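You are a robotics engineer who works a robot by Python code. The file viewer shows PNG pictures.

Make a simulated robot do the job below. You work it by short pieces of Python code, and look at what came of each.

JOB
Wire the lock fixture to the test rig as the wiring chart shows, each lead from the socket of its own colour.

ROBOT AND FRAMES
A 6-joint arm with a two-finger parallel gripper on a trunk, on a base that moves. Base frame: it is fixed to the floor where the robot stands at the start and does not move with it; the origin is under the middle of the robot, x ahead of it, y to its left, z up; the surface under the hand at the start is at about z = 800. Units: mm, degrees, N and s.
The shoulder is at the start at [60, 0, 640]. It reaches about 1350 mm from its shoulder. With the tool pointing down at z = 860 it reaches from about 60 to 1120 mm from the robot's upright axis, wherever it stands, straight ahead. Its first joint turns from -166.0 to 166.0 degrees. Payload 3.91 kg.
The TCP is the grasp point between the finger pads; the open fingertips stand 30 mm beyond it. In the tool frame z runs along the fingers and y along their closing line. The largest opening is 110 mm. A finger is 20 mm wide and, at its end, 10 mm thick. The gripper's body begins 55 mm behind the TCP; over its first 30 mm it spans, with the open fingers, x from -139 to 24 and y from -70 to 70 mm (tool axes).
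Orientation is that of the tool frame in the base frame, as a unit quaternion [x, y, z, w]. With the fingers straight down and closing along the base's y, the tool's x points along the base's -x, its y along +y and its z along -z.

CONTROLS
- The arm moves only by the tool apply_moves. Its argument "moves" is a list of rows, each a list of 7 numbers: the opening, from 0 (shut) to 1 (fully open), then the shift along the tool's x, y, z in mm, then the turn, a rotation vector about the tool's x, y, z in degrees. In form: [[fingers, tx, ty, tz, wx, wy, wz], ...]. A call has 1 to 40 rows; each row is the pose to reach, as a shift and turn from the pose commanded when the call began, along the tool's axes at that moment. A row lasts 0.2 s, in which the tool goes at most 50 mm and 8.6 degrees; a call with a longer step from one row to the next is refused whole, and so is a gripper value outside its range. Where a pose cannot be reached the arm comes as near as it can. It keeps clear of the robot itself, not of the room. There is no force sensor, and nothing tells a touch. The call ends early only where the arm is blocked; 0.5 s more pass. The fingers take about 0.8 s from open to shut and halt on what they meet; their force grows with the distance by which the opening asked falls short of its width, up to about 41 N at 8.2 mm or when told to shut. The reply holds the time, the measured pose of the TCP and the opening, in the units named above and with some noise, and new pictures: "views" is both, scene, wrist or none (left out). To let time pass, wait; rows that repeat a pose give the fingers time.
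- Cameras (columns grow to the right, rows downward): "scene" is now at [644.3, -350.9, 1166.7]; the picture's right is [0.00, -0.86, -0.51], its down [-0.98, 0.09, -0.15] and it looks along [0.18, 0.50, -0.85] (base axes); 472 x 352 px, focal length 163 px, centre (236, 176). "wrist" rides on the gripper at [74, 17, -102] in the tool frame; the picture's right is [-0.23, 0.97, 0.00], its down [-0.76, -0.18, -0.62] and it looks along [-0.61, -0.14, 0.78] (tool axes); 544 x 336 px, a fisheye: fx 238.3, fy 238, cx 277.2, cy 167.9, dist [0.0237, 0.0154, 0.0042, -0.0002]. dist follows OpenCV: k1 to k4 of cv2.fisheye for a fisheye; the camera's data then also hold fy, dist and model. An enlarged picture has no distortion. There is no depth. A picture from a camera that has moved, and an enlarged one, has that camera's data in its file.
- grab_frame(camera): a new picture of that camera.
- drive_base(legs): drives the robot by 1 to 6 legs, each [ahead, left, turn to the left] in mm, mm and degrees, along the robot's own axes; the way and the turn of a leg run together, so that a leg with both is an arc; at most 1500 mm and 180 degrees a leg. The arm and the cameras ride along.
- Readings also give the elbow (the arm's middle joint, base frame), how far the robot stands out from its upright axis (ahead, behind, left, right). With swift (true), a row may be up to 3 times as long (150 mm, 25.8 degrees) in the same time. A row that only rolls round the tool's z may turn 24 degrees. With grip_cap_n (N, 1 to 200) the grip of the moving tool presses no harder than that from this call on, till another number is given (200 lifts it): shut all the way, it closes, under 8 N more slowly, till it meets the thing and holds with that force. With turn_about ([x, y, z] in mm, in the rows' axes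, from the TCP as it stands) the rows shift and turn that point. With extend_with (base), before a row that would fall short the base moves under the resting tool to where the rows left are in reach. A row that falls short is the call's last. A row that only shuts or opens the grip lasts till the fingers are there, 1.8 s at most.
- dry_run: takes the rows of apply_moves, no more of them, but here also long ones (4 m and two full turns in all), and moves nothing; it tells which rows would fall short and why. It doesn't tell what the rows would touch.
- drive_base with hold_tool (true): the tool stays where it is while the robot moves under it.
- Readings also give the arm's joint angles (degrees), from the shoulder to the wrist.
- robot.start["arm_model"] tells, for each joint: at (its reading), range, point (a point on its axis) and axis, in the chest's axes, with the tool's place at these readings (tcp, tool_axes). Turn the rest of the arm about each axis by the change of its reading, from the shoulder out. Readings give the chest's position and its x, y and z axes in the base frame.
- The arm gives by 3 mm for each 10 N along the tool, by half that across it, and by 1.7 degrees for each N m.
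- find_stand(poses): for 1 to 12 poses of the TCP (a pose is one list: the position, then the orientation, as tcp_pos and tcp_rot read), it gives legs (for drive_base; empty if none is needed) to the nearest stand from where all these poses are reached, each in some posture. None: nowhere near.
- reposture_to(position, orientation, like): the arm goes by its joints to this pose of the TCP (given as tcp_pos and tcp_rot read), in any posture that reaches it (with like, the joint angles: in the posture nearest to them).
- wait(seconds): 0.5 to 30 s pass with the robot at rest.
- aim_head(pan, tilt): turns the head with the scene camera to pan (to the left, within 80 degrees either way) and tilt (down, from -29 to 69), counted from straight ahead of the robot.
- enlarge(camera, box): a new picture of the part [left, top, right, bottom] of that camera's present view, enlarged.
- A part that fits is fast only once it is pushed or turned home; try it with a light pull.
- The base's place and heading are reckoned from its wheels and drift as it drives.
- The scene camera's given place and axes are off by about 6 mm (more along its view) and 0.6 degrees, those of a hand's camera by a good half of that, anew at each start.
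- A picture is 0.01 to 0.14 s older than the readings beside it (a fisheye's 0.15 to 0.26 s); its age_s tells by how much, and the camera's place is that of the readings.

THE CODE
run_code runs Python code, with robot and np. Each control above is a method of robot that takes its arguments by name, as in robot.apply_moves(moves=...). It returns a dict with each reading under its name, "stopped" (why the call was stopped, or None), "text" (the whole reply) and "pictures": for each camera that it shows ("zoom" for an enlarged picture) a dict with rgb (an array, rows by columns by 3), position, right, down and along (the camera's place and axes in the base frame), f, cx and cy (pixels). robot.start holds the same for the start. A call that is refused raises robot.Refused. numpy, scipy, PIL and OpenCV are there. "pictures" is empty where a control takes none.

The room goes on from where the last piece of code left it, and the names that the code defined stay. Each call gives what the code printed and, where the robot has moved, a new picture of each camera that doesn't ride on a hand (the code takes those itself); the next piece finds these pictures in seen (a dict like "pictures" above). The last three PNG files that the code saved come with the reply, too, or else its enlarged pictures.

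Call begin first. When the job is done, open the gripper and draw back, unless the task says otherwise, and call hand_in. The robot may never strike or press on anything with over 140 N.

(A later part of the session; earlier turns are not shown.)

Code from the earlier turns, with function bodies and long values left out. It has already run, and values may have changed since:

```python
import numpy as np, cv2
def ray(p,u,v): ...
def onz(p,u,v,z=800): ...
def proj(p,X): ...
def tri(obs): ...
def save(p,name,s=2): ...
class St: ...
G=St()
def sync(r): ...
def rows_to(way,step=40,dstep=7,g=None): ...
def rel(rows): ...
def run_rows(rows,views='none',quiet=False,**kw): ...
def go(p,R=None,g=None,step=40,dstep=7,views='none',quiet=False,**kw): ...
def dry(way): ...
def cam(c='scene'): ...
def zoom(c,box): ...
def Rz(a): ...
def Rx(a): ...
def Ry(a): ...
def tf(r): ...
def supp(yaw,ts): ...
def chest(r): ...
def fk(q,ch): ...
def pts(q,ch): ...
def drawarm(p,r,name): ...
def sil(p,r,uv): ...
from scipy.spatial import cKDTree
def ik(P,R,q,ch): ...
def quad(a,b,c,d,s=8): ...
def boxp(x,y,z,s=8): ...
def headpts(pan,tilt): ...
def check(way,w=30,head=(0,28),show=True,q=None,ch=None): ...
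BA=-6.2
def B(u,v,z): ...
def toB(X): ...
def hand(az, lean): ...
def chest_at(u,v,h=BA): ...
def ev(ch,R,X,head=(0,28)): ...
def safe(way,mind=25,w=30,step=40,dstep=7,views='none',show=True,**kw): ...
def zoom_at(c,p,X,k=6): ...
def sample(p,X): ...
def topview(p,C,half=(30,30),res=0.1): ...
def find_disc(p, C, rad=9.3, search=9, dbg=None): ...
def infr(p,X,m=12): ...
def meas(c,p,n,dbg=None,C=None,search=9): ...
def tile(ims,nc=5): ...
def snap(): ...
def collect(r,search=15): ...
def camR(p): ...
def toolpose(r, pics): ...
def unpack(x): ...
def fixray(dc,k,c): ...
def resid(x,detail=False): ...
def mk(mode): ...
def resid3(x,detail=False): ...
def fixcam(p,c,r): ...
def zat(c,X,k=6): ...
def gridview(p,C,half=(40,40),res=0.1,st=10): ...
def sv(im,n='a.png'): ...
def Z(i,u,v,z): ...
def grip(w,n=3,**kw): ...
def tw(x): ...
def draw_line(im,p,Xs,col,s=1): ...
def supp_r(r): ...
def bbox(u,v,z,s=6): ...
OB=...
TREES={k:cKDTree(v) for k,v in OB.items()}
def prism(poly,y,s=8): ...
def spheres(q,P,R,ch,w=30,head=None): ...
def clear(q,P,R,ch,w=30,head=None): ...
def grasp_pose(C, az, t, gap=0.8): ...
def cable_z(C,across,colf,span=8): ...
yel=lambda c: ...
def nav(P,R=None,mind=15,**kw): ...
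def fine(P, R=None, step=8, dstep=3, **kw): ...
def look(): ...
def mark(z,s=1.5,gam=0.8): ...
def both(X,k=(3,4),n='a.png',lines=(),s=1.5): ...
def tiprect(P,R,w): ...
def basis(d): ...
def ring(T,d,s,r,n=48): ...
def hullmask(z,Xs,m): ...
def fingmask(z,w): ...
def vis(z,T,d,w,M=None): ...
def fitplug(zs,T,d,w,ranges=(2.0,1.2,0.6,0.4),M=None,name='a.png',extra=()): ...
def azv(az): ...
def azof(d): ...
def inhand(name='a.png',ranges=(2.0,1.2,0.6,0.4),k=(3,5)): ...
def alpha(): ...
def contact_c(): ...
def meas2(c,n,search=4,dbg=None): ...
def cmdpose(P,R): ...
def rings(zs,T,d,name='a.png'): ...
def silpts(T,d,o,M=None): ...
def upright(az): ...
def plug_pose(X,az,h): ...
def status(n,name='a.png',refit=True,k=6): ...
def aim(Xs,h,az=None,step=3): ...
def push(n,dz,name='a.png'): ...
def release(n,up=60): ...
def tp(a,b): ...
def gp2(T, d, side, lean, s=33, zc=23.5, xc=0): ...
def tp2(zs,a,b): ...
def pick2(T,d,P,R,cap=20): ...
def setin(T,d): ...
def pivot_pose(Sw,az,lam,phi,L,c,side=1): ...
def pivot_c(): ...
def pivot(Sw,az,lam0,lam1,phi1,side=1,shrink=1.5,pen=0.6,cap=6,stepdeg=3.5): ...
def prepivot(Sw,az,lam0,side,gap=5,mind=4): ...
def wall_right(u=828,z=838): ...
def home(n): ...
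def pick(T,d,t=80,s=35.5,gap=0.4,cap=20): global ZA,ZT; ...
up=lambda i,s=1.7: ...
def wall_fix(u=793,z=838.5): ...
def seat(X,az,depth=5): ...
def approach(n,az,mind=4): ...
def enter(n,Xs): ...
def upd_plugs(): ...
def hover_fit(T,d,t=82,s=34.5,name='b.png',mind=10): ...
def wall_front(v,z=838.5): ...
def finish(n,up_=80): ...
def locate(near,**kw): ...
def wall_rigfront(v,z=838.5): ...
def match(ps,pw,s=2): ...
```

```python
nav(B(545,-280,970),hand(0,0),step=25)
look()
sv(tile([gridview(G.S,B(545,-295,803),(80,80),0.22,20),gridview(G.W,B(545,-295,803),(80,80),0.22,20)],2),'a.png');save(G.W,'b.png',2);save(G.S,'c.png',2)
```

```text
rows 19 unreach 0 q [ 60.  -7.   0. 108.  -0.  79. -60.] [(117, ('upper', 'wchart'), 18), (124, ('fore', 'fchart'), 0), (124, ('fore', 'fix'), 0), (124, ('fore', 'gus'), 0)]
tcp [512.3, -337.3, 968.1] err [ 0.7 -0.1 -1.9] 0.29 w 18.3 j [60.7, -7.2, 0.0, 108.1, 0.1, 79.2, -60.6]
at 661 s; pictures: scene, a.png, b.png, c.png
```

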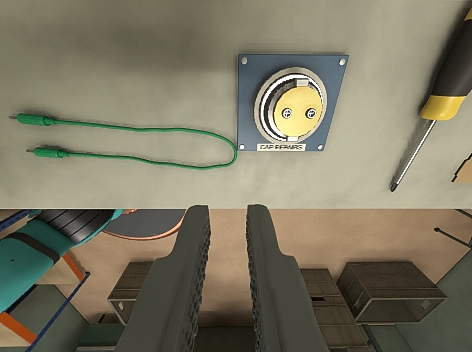

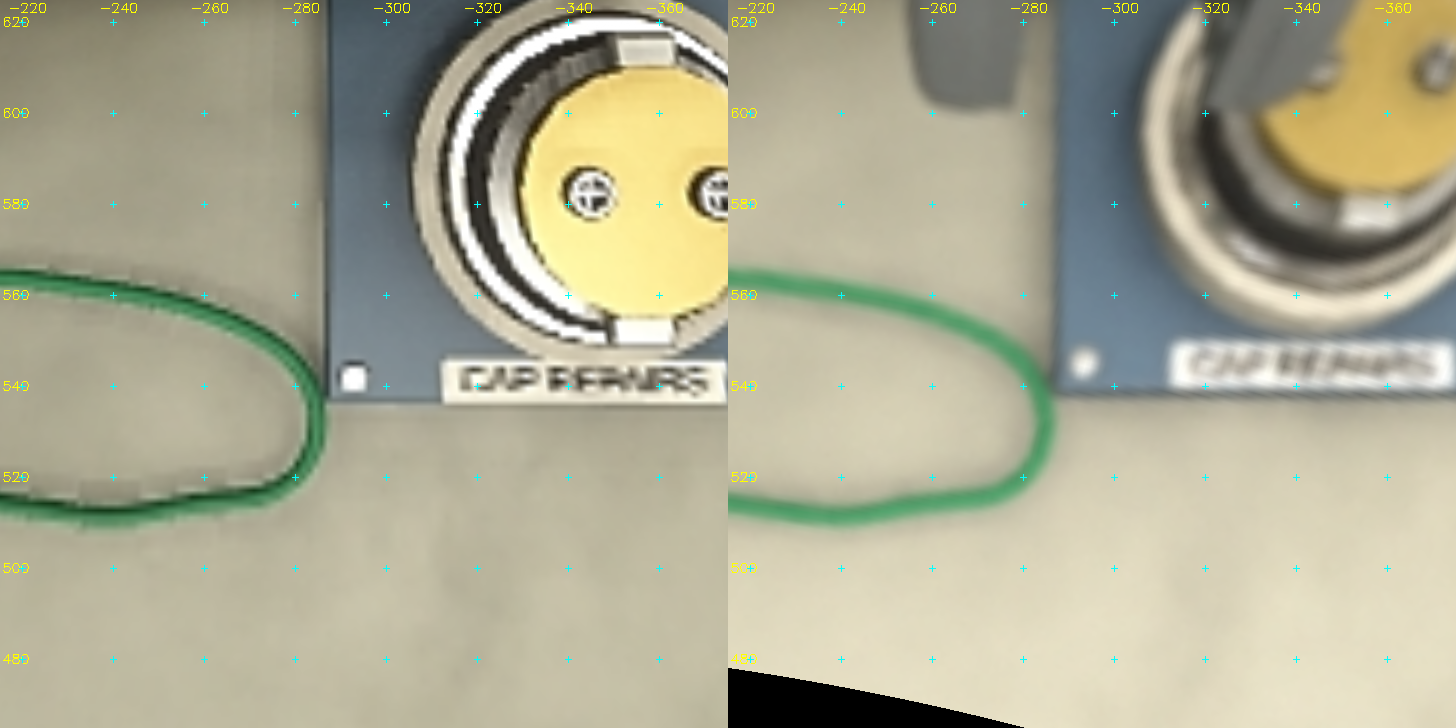

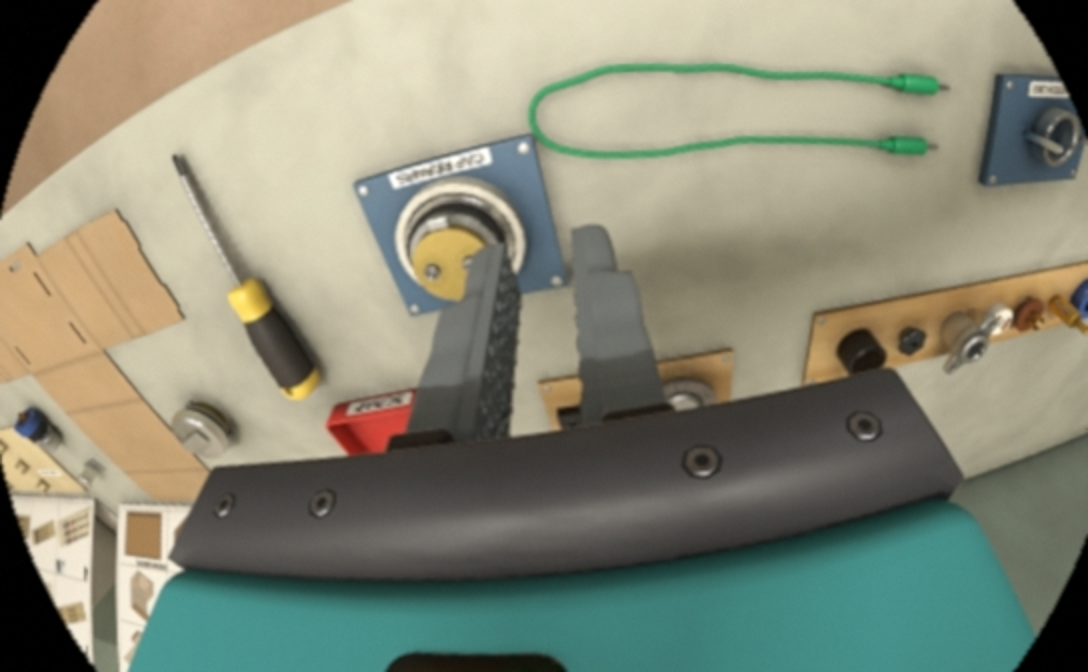

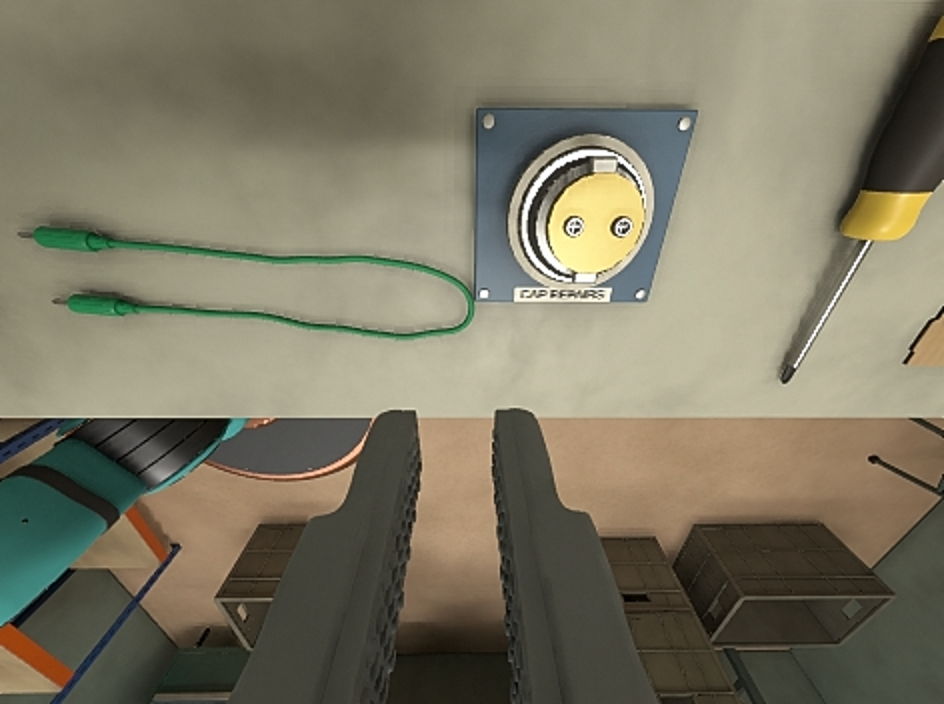

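```python
Pp=toB(OB['parts']) if OB['parts'].ndim==1 else Rz(-BA).apply(OB['parts']);m=Pp[:,0]<650;print(Pp[m].min(0),Pp[m].max(0),Pp[~m].min(0),Pp[~m].max(0))
OB['cap']=np.vstack([bbox([537,650],[-400,-287],[801,850],8),bbox([740,830],[-330,-190],[801,850],8)]);TREES['cap']=cKDTree(OB['cap'])
grip(26)
nav(B(548,-50,935),hand(85,-8),step=25)
look()
sv(tile([gridview(G.S,B(550,-35,807),(50,50),0.14),gridview(G.W,B(550,-35,807),(50,50),0.14)],2),'a.png')
```

```text
[530.  30. 802.] [610. 140. 850.] [ 705. -100.  802.] [782. 266. 856.]
grip 26.1 None
rows 18 unreach 0 q [  45.  -23.    0.  125.    6.   83. -130.] [(86, ('fing', 'cap'), 1), (86, ('fing', 'parts'), 17), (116, ('upper', 'wchart'), 0), (124, ('fore', 'cap'), 0)]
tcp [540.0, -108.3, 933.4] err [ 0.6  0.6 -1.6] 0.14 w 26.1 j [44.6, -22.8, 0.0, 124.6, 6.2, 83.4, -130.4]
at 666 s; pictures: scene, a.png
```

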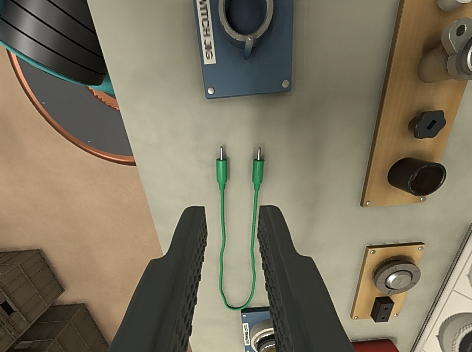

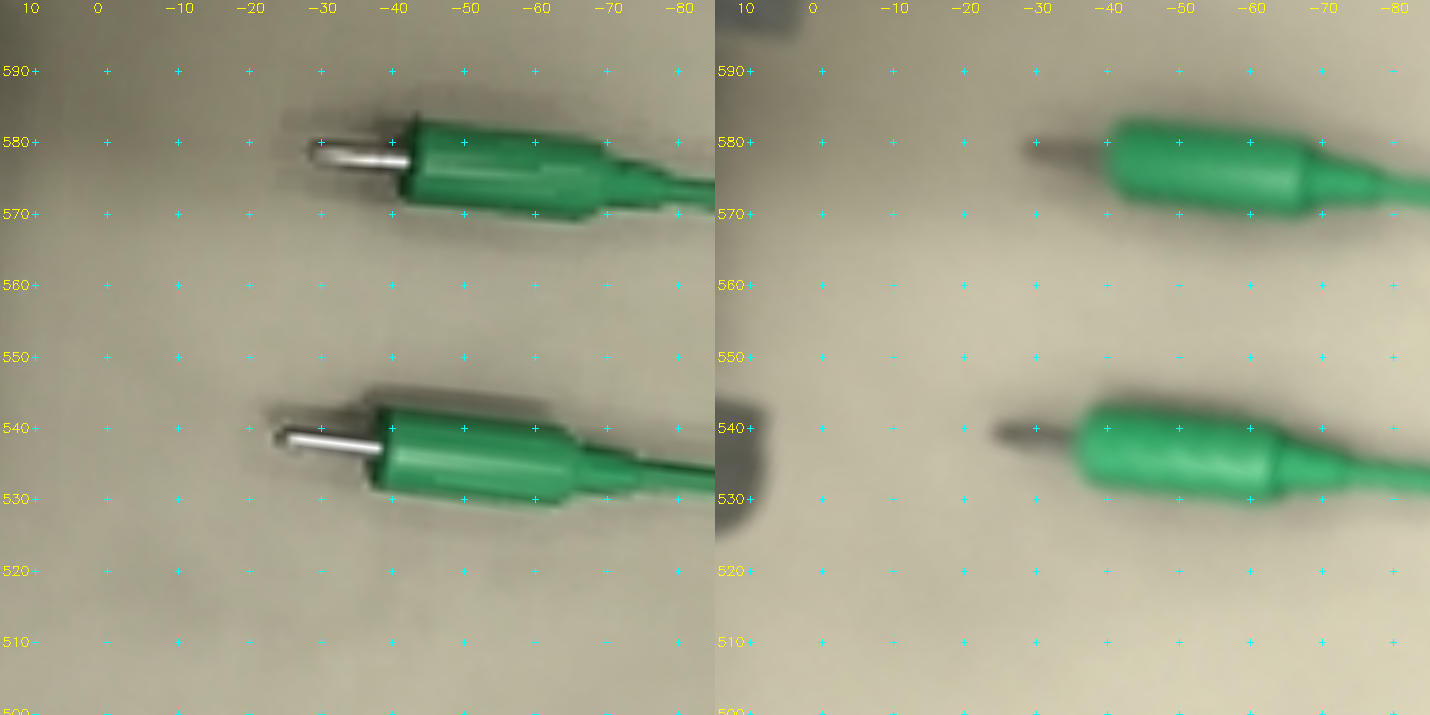

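```python
T=B(539,-23.7,807);d=azv(84)
T,d=hover_fit(T,d,t=76,s=34)
P,R,c=grasp_pose(T-d*34,azof(d),76,0.4);print(c);check([(P,R)],26)
# reach test for the hanging carry
for lean in (15,25):
  for z in (1330,1370):
    Rh=Rz(BA)*Ry(-lean)*Rz(-BA)*hand(100,0)
    print(lean,z,end=' ');check([(B(575,-60,1100),hand(90,-8)),(B(580,-80,z),Rh),(B(720,-140,z),Rh),(B(860,-80,z),Rh),(B(880,100,z),Rh)],12)
```

```text
rows 4 unreach 0 q [  51.  -19.    0.  130.   10.   79. -137.] [(71, ('head', 'parts'), 3), (76, ('fing', 'parts'), 1), (106, ('body', 'table'), 3), (108, ('head', 'table'), 3)]
tcp [522.0, -128.4, 859.8] err [-1.3 -0.4 -0.4] 0.11 w 26.1 j [50.9, -19.0, 0.0, 130.5, 10.1, 78.7, -137.6]
fit n 245 med 0.092 bias 0.02
[538.12 -22.92 808.45] 84.3 -0.0
[ 0.          0.         26.82490507]
rows 2 unreach 0 q [  50.  -18.    0.  133.   10.   76. -138.] [(44, ('head', 'parts'), 1), (75, ('fing', 'parts'), 1), (79, ('body', 'table'), 1), (81, ('head', 'table'), 1)]
15 1330 rows 51 unreach 0 q [   8.    4.    0.   58.    2.  103. -107.] [(82, ('fing', 'parts'), 0), (86, ('head', 'parts'), 0), (94, ('upper', 'wchart'), 40), (123, ('body', 'parts'), 0)]
15 1370 rows 53 unreach 0 q [   8.    7.    0.   49.    2.  109. -107.] [(82, ('fing', 'parts'), 0), (86, ('head', 'parts'), 0), (86, ('upper', 'wchart'), 52), (109, ('upper', 'parts'), 42)]
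25 1330 rows 51 unreach 0 q [   9.   -1.    0.   64.    4.   91. -107.] [(82, ('fing', 'parts'), 0), (86, ('head', 'parts'), 0), (102, ('upper', 'wchart'), 40), (123, ('body', 'parts'), 0)]
25 1370 rows 53 unreach 0 q [   9.    2.    0.   56.    4.   97. -107.] [(82, ('fing', 'parts'), 0), (86, ('head', 'parts'), 0), (97, ('upper', 'wchart'), 42), (123, ('body', 'parts'), 0)]
at 668 s; pictures: scene, b.png
```

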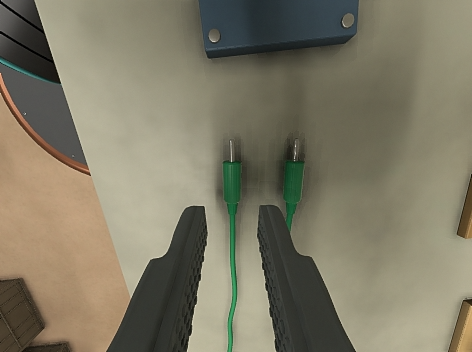

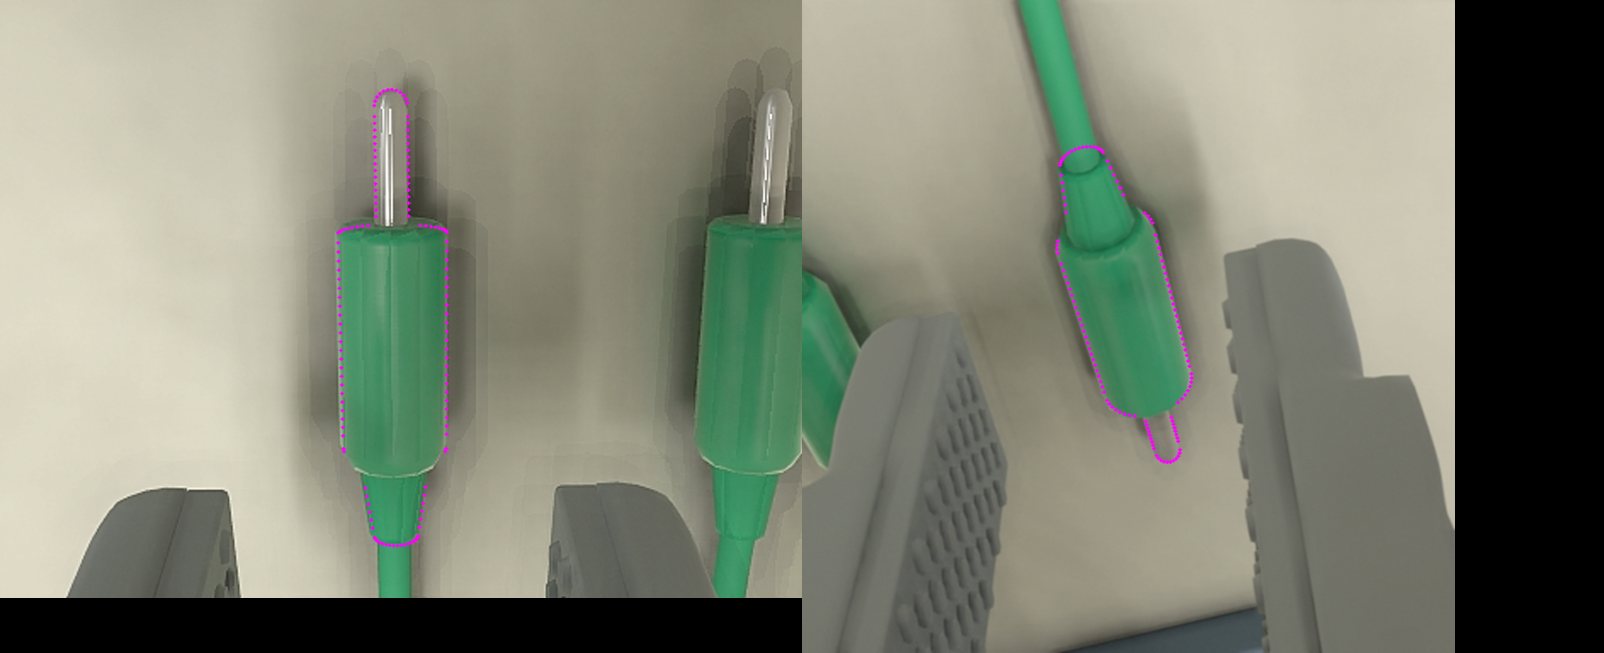

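```python
pick(T,d,78,33.5,0.4)
go(G.pos+[0,0,40],step=8)
inhand(ranges=(1.5,.8,.4));print(contact_c())
nav(B(565,-70,1050),hand(88,-8),step=12)
look();save(G.S,'b.png',2)
Rh=Rz(BA)*Ry(-15)*Rz(-BA)*hand(90,0)
nav(B(575,-80,1230),Rh,step=10)
look();save(G.S,'c.png',2)
```

```text
tcp [524.9, -118.4, 833.5] err [-0.3 -0.3 -1.5] 0.29 w 26.1 j [49.0, -19.4, 0.0, 133.3, 9.2, 74.6, -136.3]
grip 10.7 None
tcp [526.8, -118.5, 873.1] err [ 1.6 -0.4 -1.9] 0.46 w 10.6 j [49.1, -20.7, 0.0, 130.0, 9.2, 79.0, -135.7]
fit n 112 med 0.065 bias 0.02
tip in tool [-33.79   0.26  34.64] dir [-0.976  0.002  0.219] alpha 77.3 w 10.6 tip bench [540.4 -20.7 846.3]
(array([-2.2795354 ,  0.19396461, 27.5580261 ]), np.float64(32.29999999999995), np.float64(15.199999999999946))
rows 9 unreach 0 q [  45.  -20.    0.  111.    6.   95. -132.] [(77, ('fing', 'parts'), 0), (95, ('head', 'parts'), 0), (124, ('fore', 'cap'), 0), (124, ('fore', 'fchart'), 0)]
tcp [554.2, -130.9, 1047.6] err [ 0.1 -0.3 -2.4] 0.05 w 10.6 j [44.8, -20.3, 0.0, 111.0, 5.9, 94.8, -132.4]
rows 10 unreach 0 q [  47.  -20.    0.   92.   11.   98. -135.] [(124, ('fore', 'cap'), 0), (124, ('fore', 'fchart'), 0), (124, ('fore', 'fix'), 0), (124, ('fore', 'gus'), 0)]
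tcp [562.7, -143.2, 1228.5] err [-0.3 -1.6 -1.5] 0.15 w 10.6 j [47.7, -20.3, 0.0, 92.0, 11.1, 97.9, -135.0]
at 683 s; pictures: scene, a.png, b.png, c.png
```

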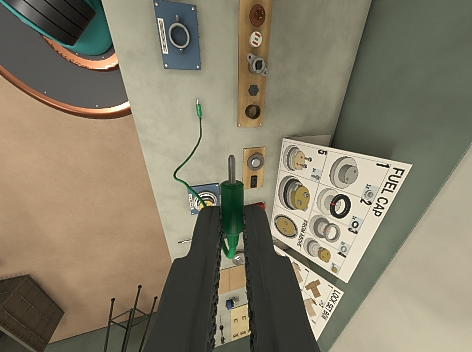

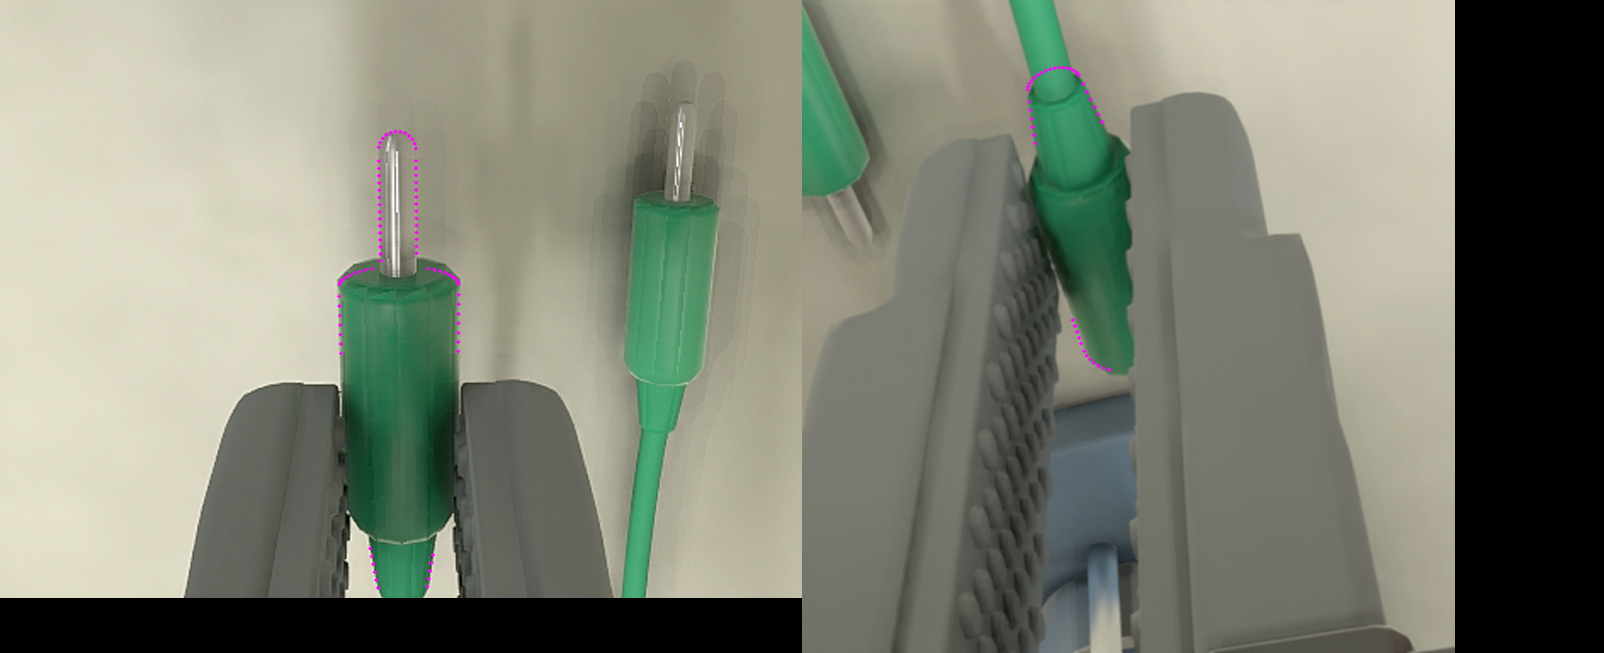

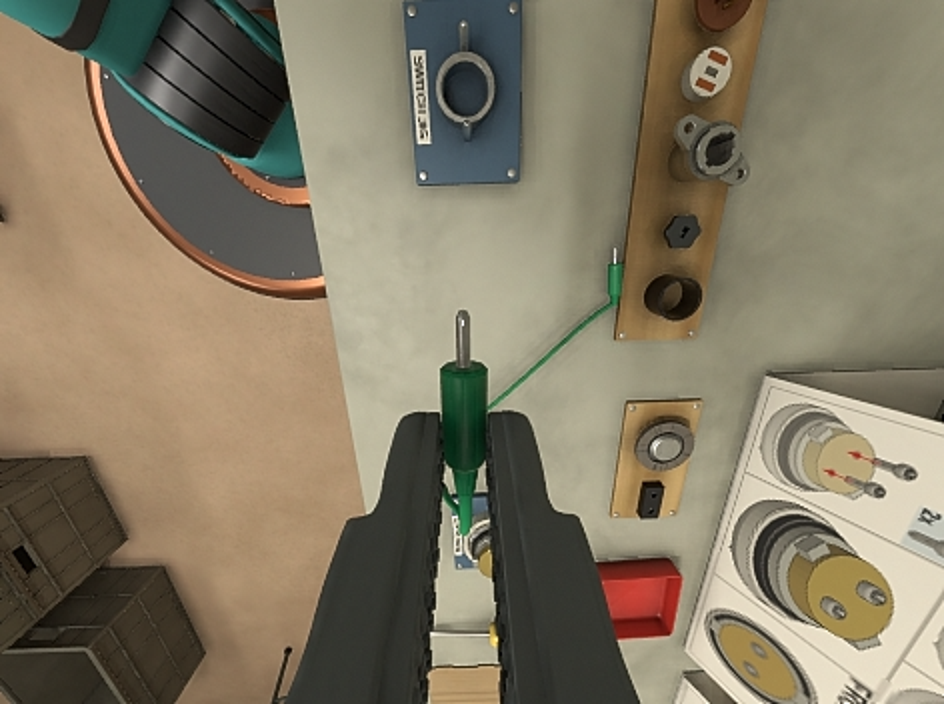

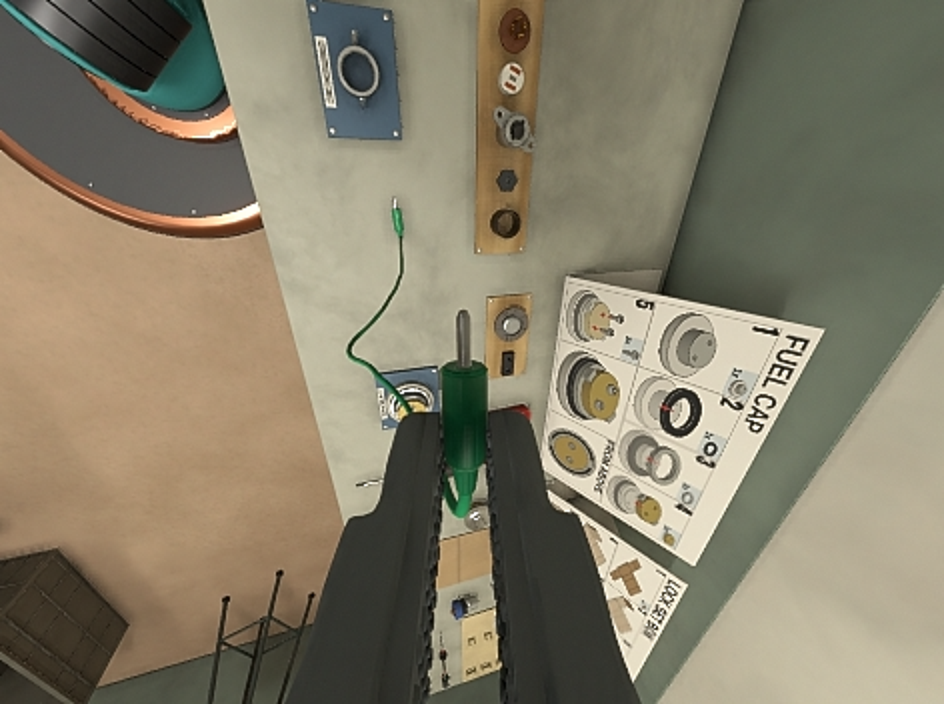

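```python
nav(B(580,-75,1375),Rh,step=8)
robot.wait(seconds=2.0)
look();save(G.S,'a.png',2);save(G.W,'b.png',2)
```

```text
rows 8 unreach 0 q [  46.  -12.    0.   69.   12.  113. -130.] [(124, ('fore', 'cap'), 0), (124, ('fore', 'fchart'), 0), (124, ('fore', 'fix'), 0), (124, ('fore', 'gus'), 0)]
tcp [567.9, -138.2, 1373.6] err [-0.6 -1.  -1.4] 0.15 w 10.6 j [46.7, -12.7, 0.0, 68.6, 11.8, 113.2, -130.8]
at 691 s; pictures: scene, a.png, b.png
```

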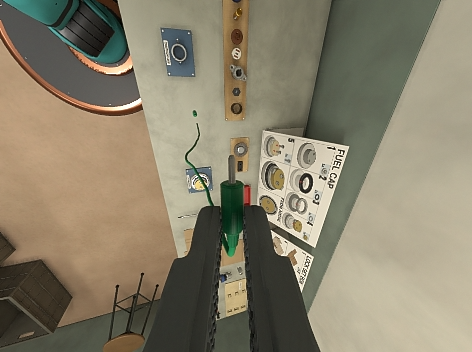

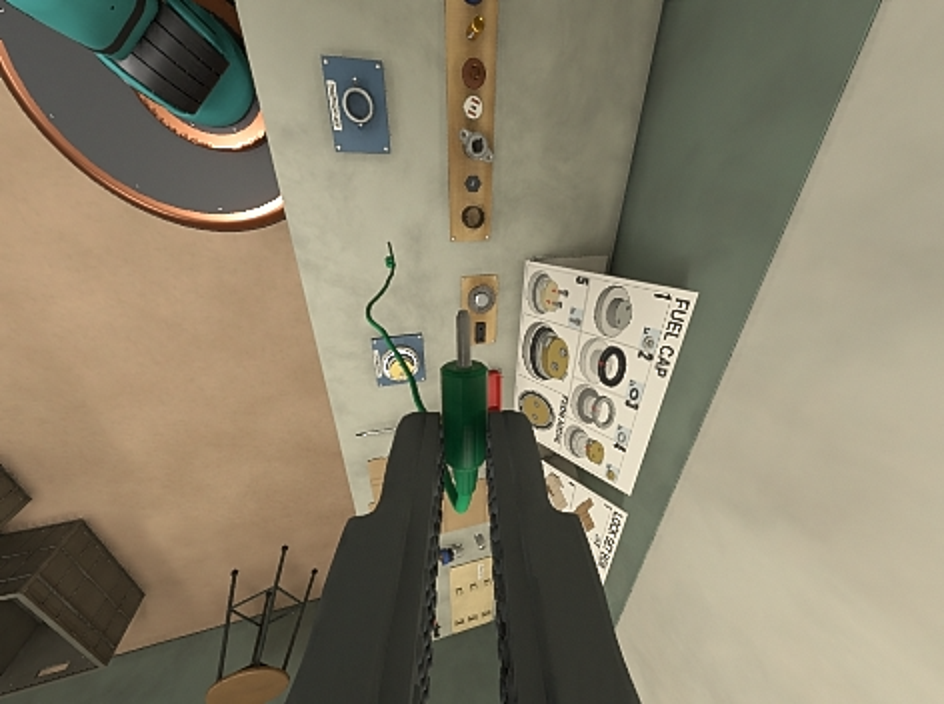

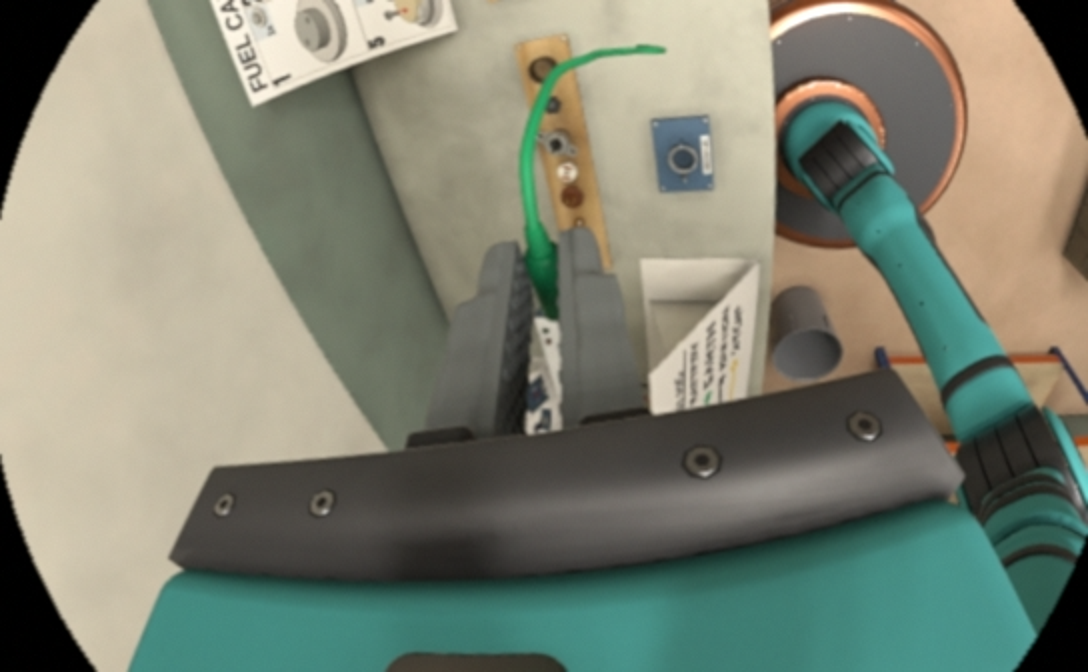

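```python
robot.wait(seconds=4.0)
look()
X,e=tri([(G.S,195,128),(G.W,321,24)]);print(toB(X),e)
ims=[]
for i in range(3):
    zs=[zat('scene',X,5),zat('wrist',X,5)];ims+=[mark(z,1.0) for z in zs];robot.wait(seconds=0.5)
sv(tile(ims,2),'a.png')
```

```text
[586.12438394 -96.55669743 989.62954079] [0.9899347833319233, 0.989934783332193]
at 702 s; pictures: scene, a.png
```

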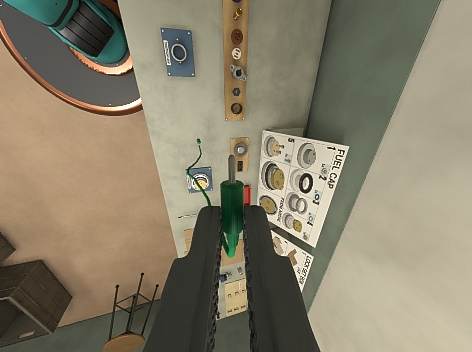

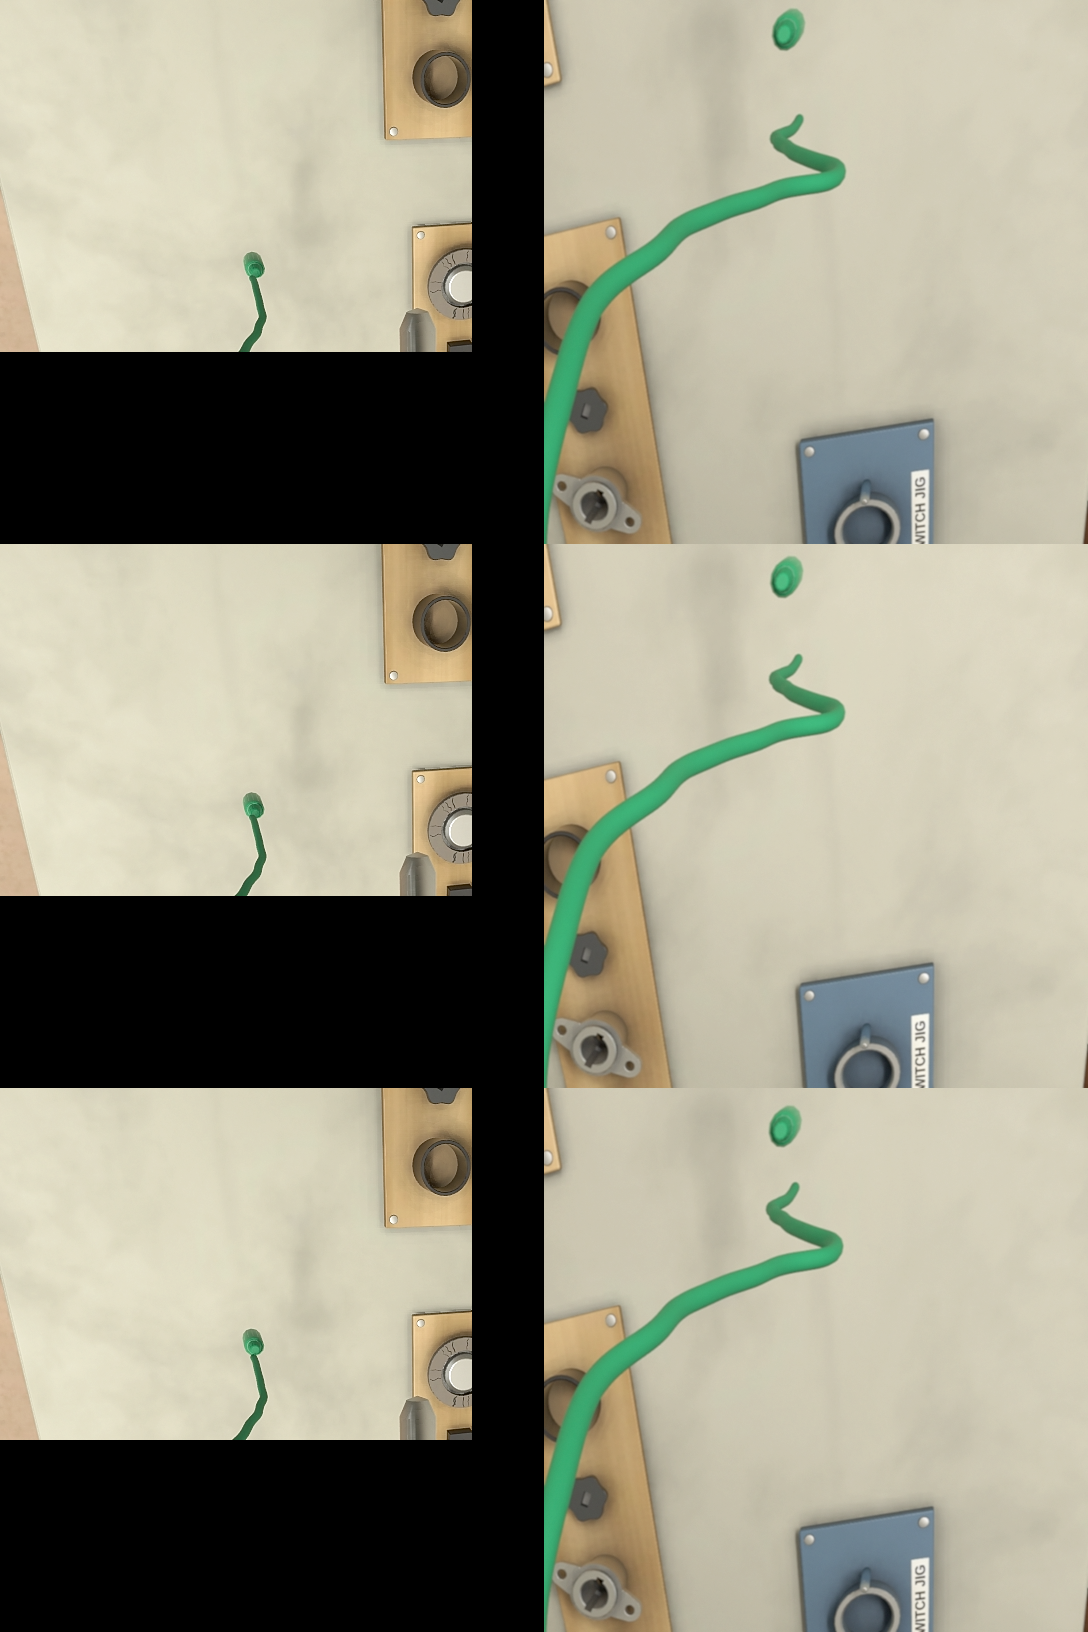

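```python
ch=chest(G.last);q0=np.array([-10,5,0,105,8,66,-75.])
def cl(P,R,w=24):
    q=q0.copy()
    for i in range(3): q,e=ik(P,R,q,ch)
    r=clear(q,P,R,ch,w,(0,28))[0];return (round(r[0]),r[1],r[2],round(e,1))
for u,v in ((960,320),(960,345),(940,350),(920,370),(900,385),(970,360)):
    sp=np.array([795-u,391-v]);L=np.linalg.norm(sp);n_=np.array([-sp[1],sp[0]])/L;A=np.array([u,v])+sp/2+n_*np.sqrt(240**2-L*L/4)
    print((u,v),'apex',A.round())
    for az in (30,60,85):
        o=[]
        for t in (82,72,62):
            P,R,c=grasp_pose(B(u,v,807)+azv(az)*16,az,t,0.4);o.append(cl(P,R)[:3])
        print('   az',az,o)
```

```text
(960, 320) apex [790. 151.]
   az 30 [(2, 'head', 'wall'), (5, 'head', 'wall'), (22, 'head', 'wall')]
   az 60 [(9, 'head', 'wall'), (21, 'head', 'wall'), (32, 'head', 'wall')]
   az 85 [(23, 'fore', 'wall'), (27, 'fore', 'wall'), (30, 'fore', 'wall')]
(960, 345) apex [817. 152.]
   az 30 [(1, 'head', 'wall'), (6, 'head', 'wall'), (22, 'head', 'wall')]
   az 60 [(9, 'head', 'wall'), (21, 'head', 'wall'), (32, 'head', 'wall')]
   az 85 [(6, 'head', 'ichart'), (27, 'fore', 'wall'), (30, 'fore', 'wall')]
(940, 350) apex [805. 151.]
   az 30 [(3, 'head', 'wall'), (22, 'head', 'wall'), (23, 'wcam', 'rig')]
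   az 60 [(11, 'head', 'ichart'), (20, 'head', 'ichart'), (29, 'body', 'rig')]
   az 85 [(5, 'head', 'ichart'), (27, 'head', 'ichart'), (41, 'body', 'rig')]
(920, 370) apex [819. 152.]
   az 30 [(21, 'head', 'ichart'), (26, 'head', 'ichart'), (16, 'fore', 'wchart')]
   az 60 [(2, 'head', 'ichart'), (4, 'head', 'ichart'), (16, 'body', 'rig')]
   az 85 [(2, 'head', 'ichart'), (10, 'head', 'ichart'), (24, 'body', 'rig')]
(900, 385) apex [834. 154.]
   az 30 [(3, 'head', 'ichart'), (6, 'head', 'ichart'), (7, 'fore', 'wchart')]
   az 60 [(1, 'head', 'ichart'), (2, 'head', 'ichart'), (14, 'head', 'ichart')]
   az 85 [(1, 'head', 'ichart'), (2, 'head', 'ichart'), (15, 'body', 'rig')]
(970, 360) apex [844. 156.]
   az 30 [(2, 'head', 'wall'), (1, 'head', 'wall'), (12, 'head', 'wall')]
   az 60 [(3, 'head', 'wall'), (12, 'head', 'wall'), (22, 'head', 'wall')]
   az 85 [(2, 'head', 'ichart'), (15, 'head', 'ichart'), (20, 'fore', 'wall')]
at 702 s; pictures: none, as the robot has not moved
```

```python
def lh(az,lean): return Rz(BA)*Ry(-lean)*Rz(-BA)*hand(az,0)
way=[(B(880,110,1375),lh(100,20)),(B(935,300,1360),lh(125,25)),(B(938,410,1330),lh(130,25))]
safe(way,mind=25,w=12,step=10,dstep=2)
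robot.wait(seconds=3.0)
look();save(G.S,'a.png',2);save(G.W,'b.png',2)
```

```text
rows 34 unreach 0 q [ -22.   10.    0.   51.   -9.   95. -110.] [(68, ('upper', 'wchart'), 33), (87, ('body', 'wall'), 33), (91, ('fing', 'wall'), 33), (113, ('wcam', 'wall'), 33)]
tcp [975.3, 307.0, 1329.4] err [-1.5  0.7 -0.6] 0.41 w 10.6 j [-22.8, 9.6, 0.0, 51.9, -9.2, 94.8, -109.9]
at 725 s; pictures: scene, a.png, b.png
```

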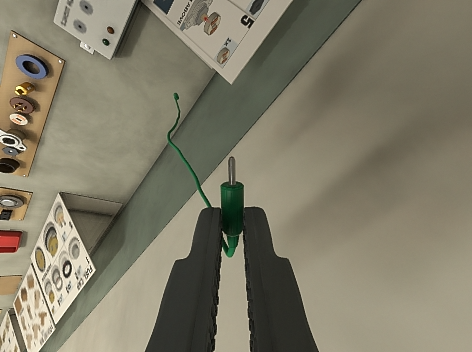

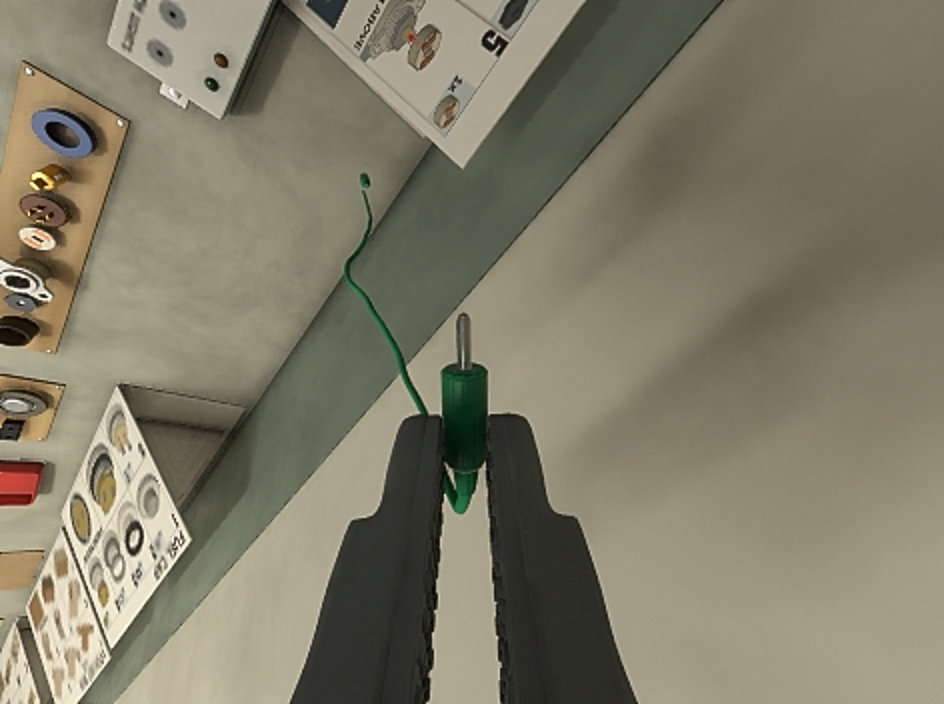

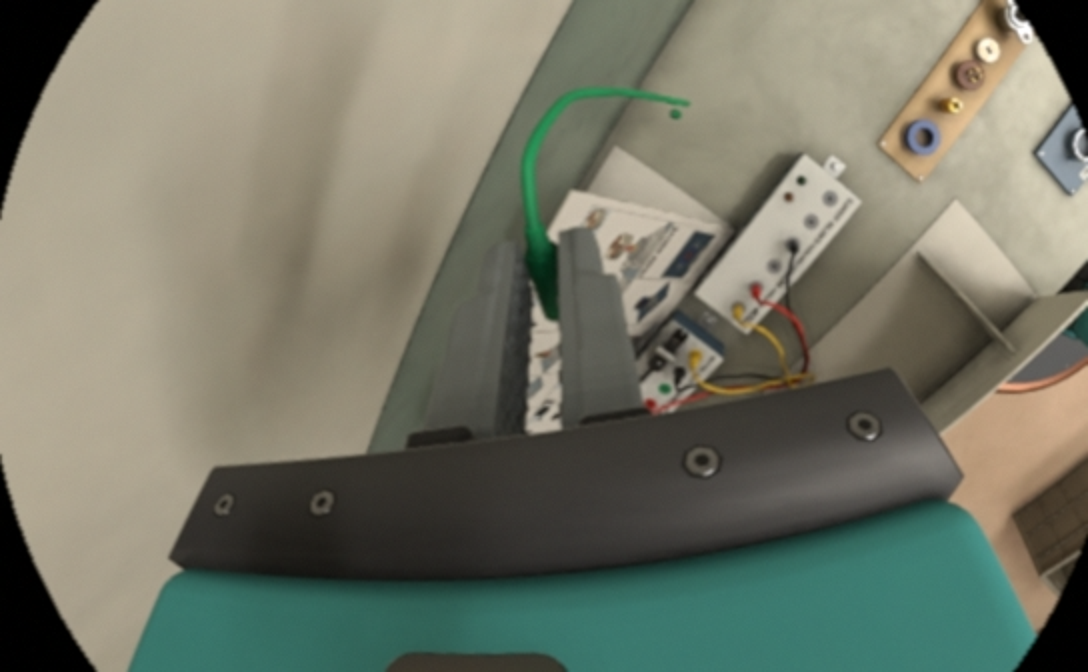

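```python
def greenblob(p,box):
    a=p['rgb'].astype(float);g=(a[...,1]-a[...,0])/(a.sum(2)+30);l,t,r,b=box
    m=g[t:b,l:r]>0.1;ys,xs=np.nonzero(m);return xs+l,ys+t
P_=[]
for i in range(6):
    look();xs,ys=greenblob(G.S,(160,70,205,115));k=ys<ys.min()+5;P_.append((xs[k].mean(),ys[k].mean()))
print(np.round(P_,1));px=np.mean(P_,0)
for z in (850,880,910): print(toB(onz(G.S,*px,z)).round())
print(toB(tri([(G.S,*px),(G.W,337.5,54)])[0]))
print(match([(346,270),(370,222),(395,350)],[(560,105),(590,92),(625,92),(660,98),(688,103)]))
```

```text
[[176.6  91.2]
 [176.3  90.5]
 [176.3  90.5]
 [176.3  90.5]
 [176.3  90.5]
 [176.3  90.5]]
[987. 363. 850.]
[981. 369. 880.]
[975. 375. 910.]
[987.75151753 372.31932411 885.80420007]
[[9.6080e+02 3.5490e+02 1.1070e+03 3.0000e-01]
 [9.9100e+02 3.6580e+02 9.9000e+02 3.0000e-01]
 [9.7870e+02 3.6410e+02 1.2013e+03 1.0000e-01]]
at 729 s; pictures: scene
```

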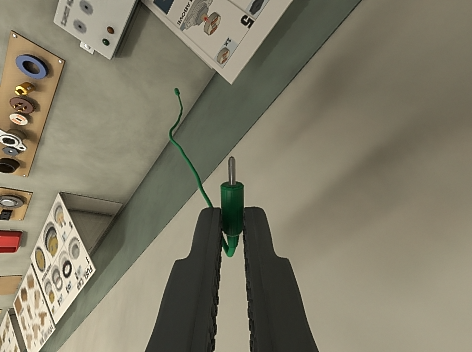

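```python
look()
X=B(975,362,1080);zs=[zat('scene',X,2.5),zat('wrist',X,3.5)]
sv(tile([mark(z,1.5) for z in zs],2),'a.png')
def curve(zs,C,half=70,zr=(880,1280,25)):
    out=[]
    gs=[]
    for z in zs:
        a=z['rgb'].astype(np.float32);gs.append(cv2.GaussianBlur(((a[...,1]-a[...,0])/(a.sum(2)+30)>0.12).astype(np.float32),(0,0),1.5))
    uu,vv=np.meshgrid(np.arange(-half,half,1.),np.arange(-half,half,1.))
    for h in np.arange(*zr):
        X=np.array([B(0,0,0)]*uu.size,float)+np.outer(uu.ravel(),B(1,0,0))+np.outer(vv.ravel(),B(0,1,0))+[C[0],C[1],h];s=1
        for z,g in zip(zs,gs):
            p=proj(z,X).astype(np.float32);s=s*cv2.remap(g,p[:,0].reshape(uu.shape),p[:,1].reshape(uu.shape),cv2.INTER_LINEAR).ravel()
        if s.max()>0.1: m=s>0.6*s.max();out.append(np.r_[toB(X[m].mean(0)),np.ptp(X[m],axis=0).max()])
    return np.round(out)
print(curve(zs,X))
```

```text
[[ 985.  365.  880.   10.]
 [ 984.  366.  905.   10.]
 [ 986.  365.  930.    7.]
 [ 986.  365.  955.    6.]
 [ 985.  365.  980.    4.]
 [ 982.  364. 1005.    4.]
 [ 976.  362. 1030.    4.]
 [ 971.  360. 1055.    4.]
 [ 963.  358. 1080.    5.]
 [ 957.  355. 1105.    3.]
 [ 958.  356. 1130.    8.]
 [ 967.  359. 1155.    5.]
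 [ 973.  362. 1180.    4.]
 [ 977.  364. 1205.    4.]
 [ 988.  377. 1230.   22.]
 [ 985.  397. 1255.   20.]]
at 729 s; pictures: scene, a.png
```

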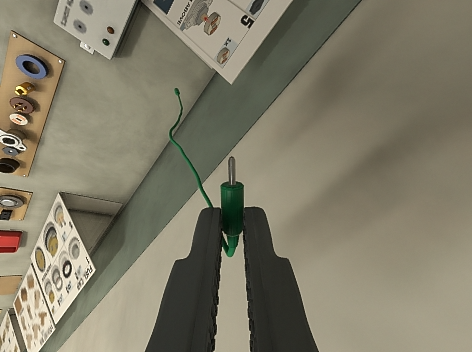

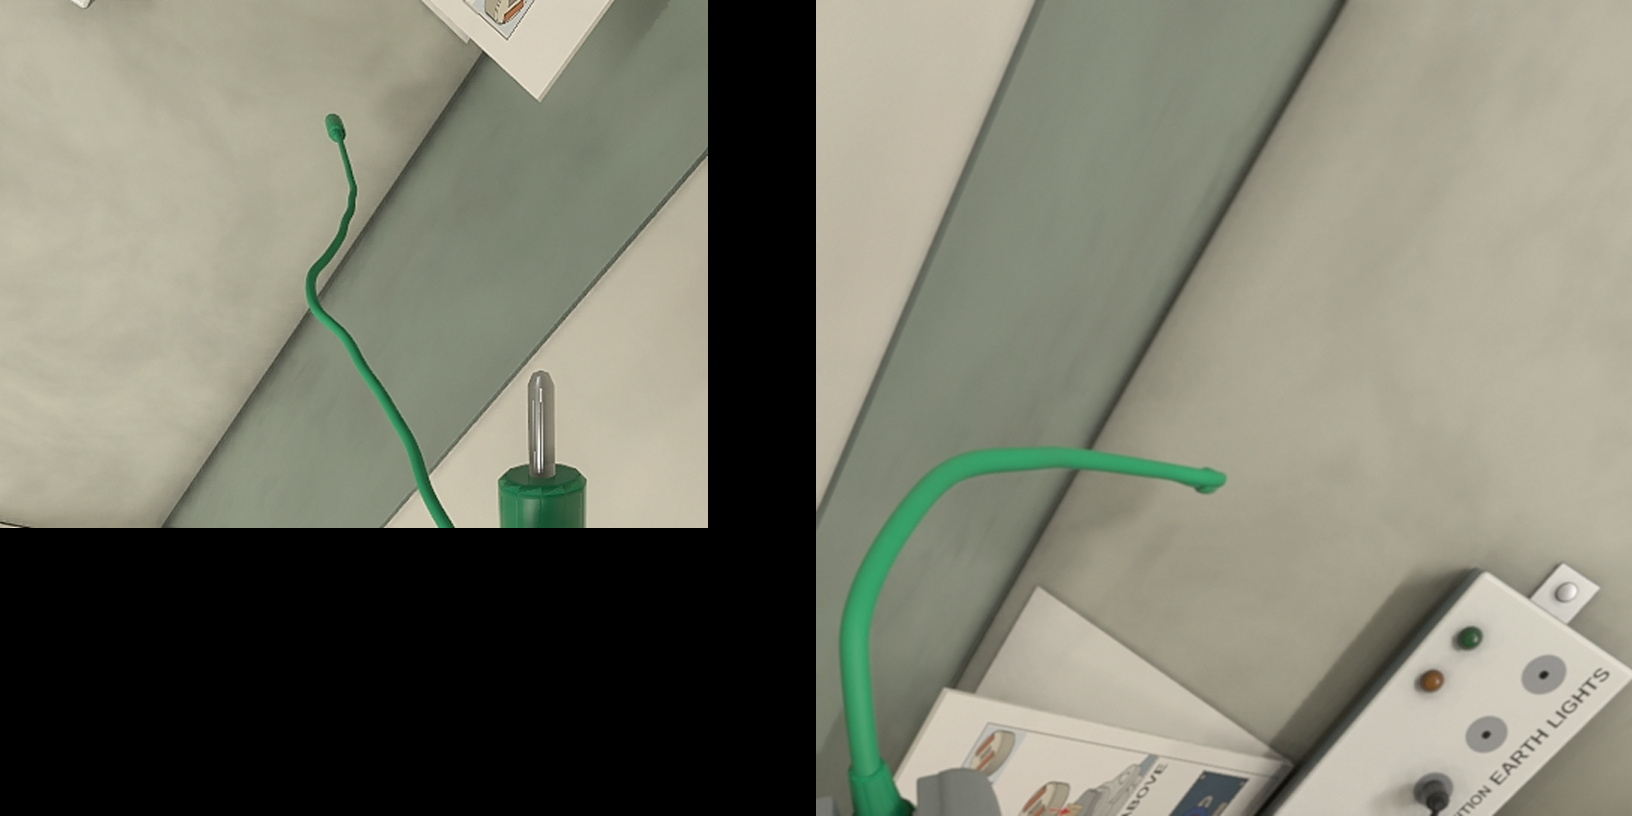

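```python
R1=lh(130,25)
safe([(B(920,440,1305),R1)],mind=25,w=12,step=4)
robot.wait(seconds=1.5)
safe([(B(920,440,1276),R1),(B(916,415,1262),R1),(B(911,392,1236),R1),(B(908,380,1212),R1)],mind=25,w=12,step=4)
look();X=B(965,370,807);zs=[zat('scene',X,4),zat('wrist',X,5)]
sv(tile([gridview(z,X,(80,80),0.22,20) for z in zs],2),'a.png')
```

```text
rows 3 unreach 0 q [ -26.    8.    0.   57.  -11.   92. -106.] [(69, ('upper', 'wchart'), 0), (93, ('body', 'wall'), 0), (96, ('fing', 'wall'), 0), (116, ('wcam', 'wall'), 0)]
tcp [960.3, 337.5, 1304.5] err [-1.8 -0.6 -0.5] 0.39 w 10.6 j [-25.9, 7.5, 0.0, 57.8, -10.5, 91.6, -106.5]
rows 8 unreach 0 q [ -21.   -0.    0.   77.   -9.   79. -109.] [(78, ('upper', 'wchart'), 0), (105, ('body', 'wall'), 0), (108, ('fing', 'wall'), 0), (118, ('wcam', 'wall'), 1)]
tcp [942.1, 279.4, 1210.7] err [-1.6 -0.3 -1.3] 0.41 w 10.6 j [-21.0, -0.4, 0.0, 77.6, -8.6, 79.1, -109.1]
at 742 s; pictures: scene, a.png
```

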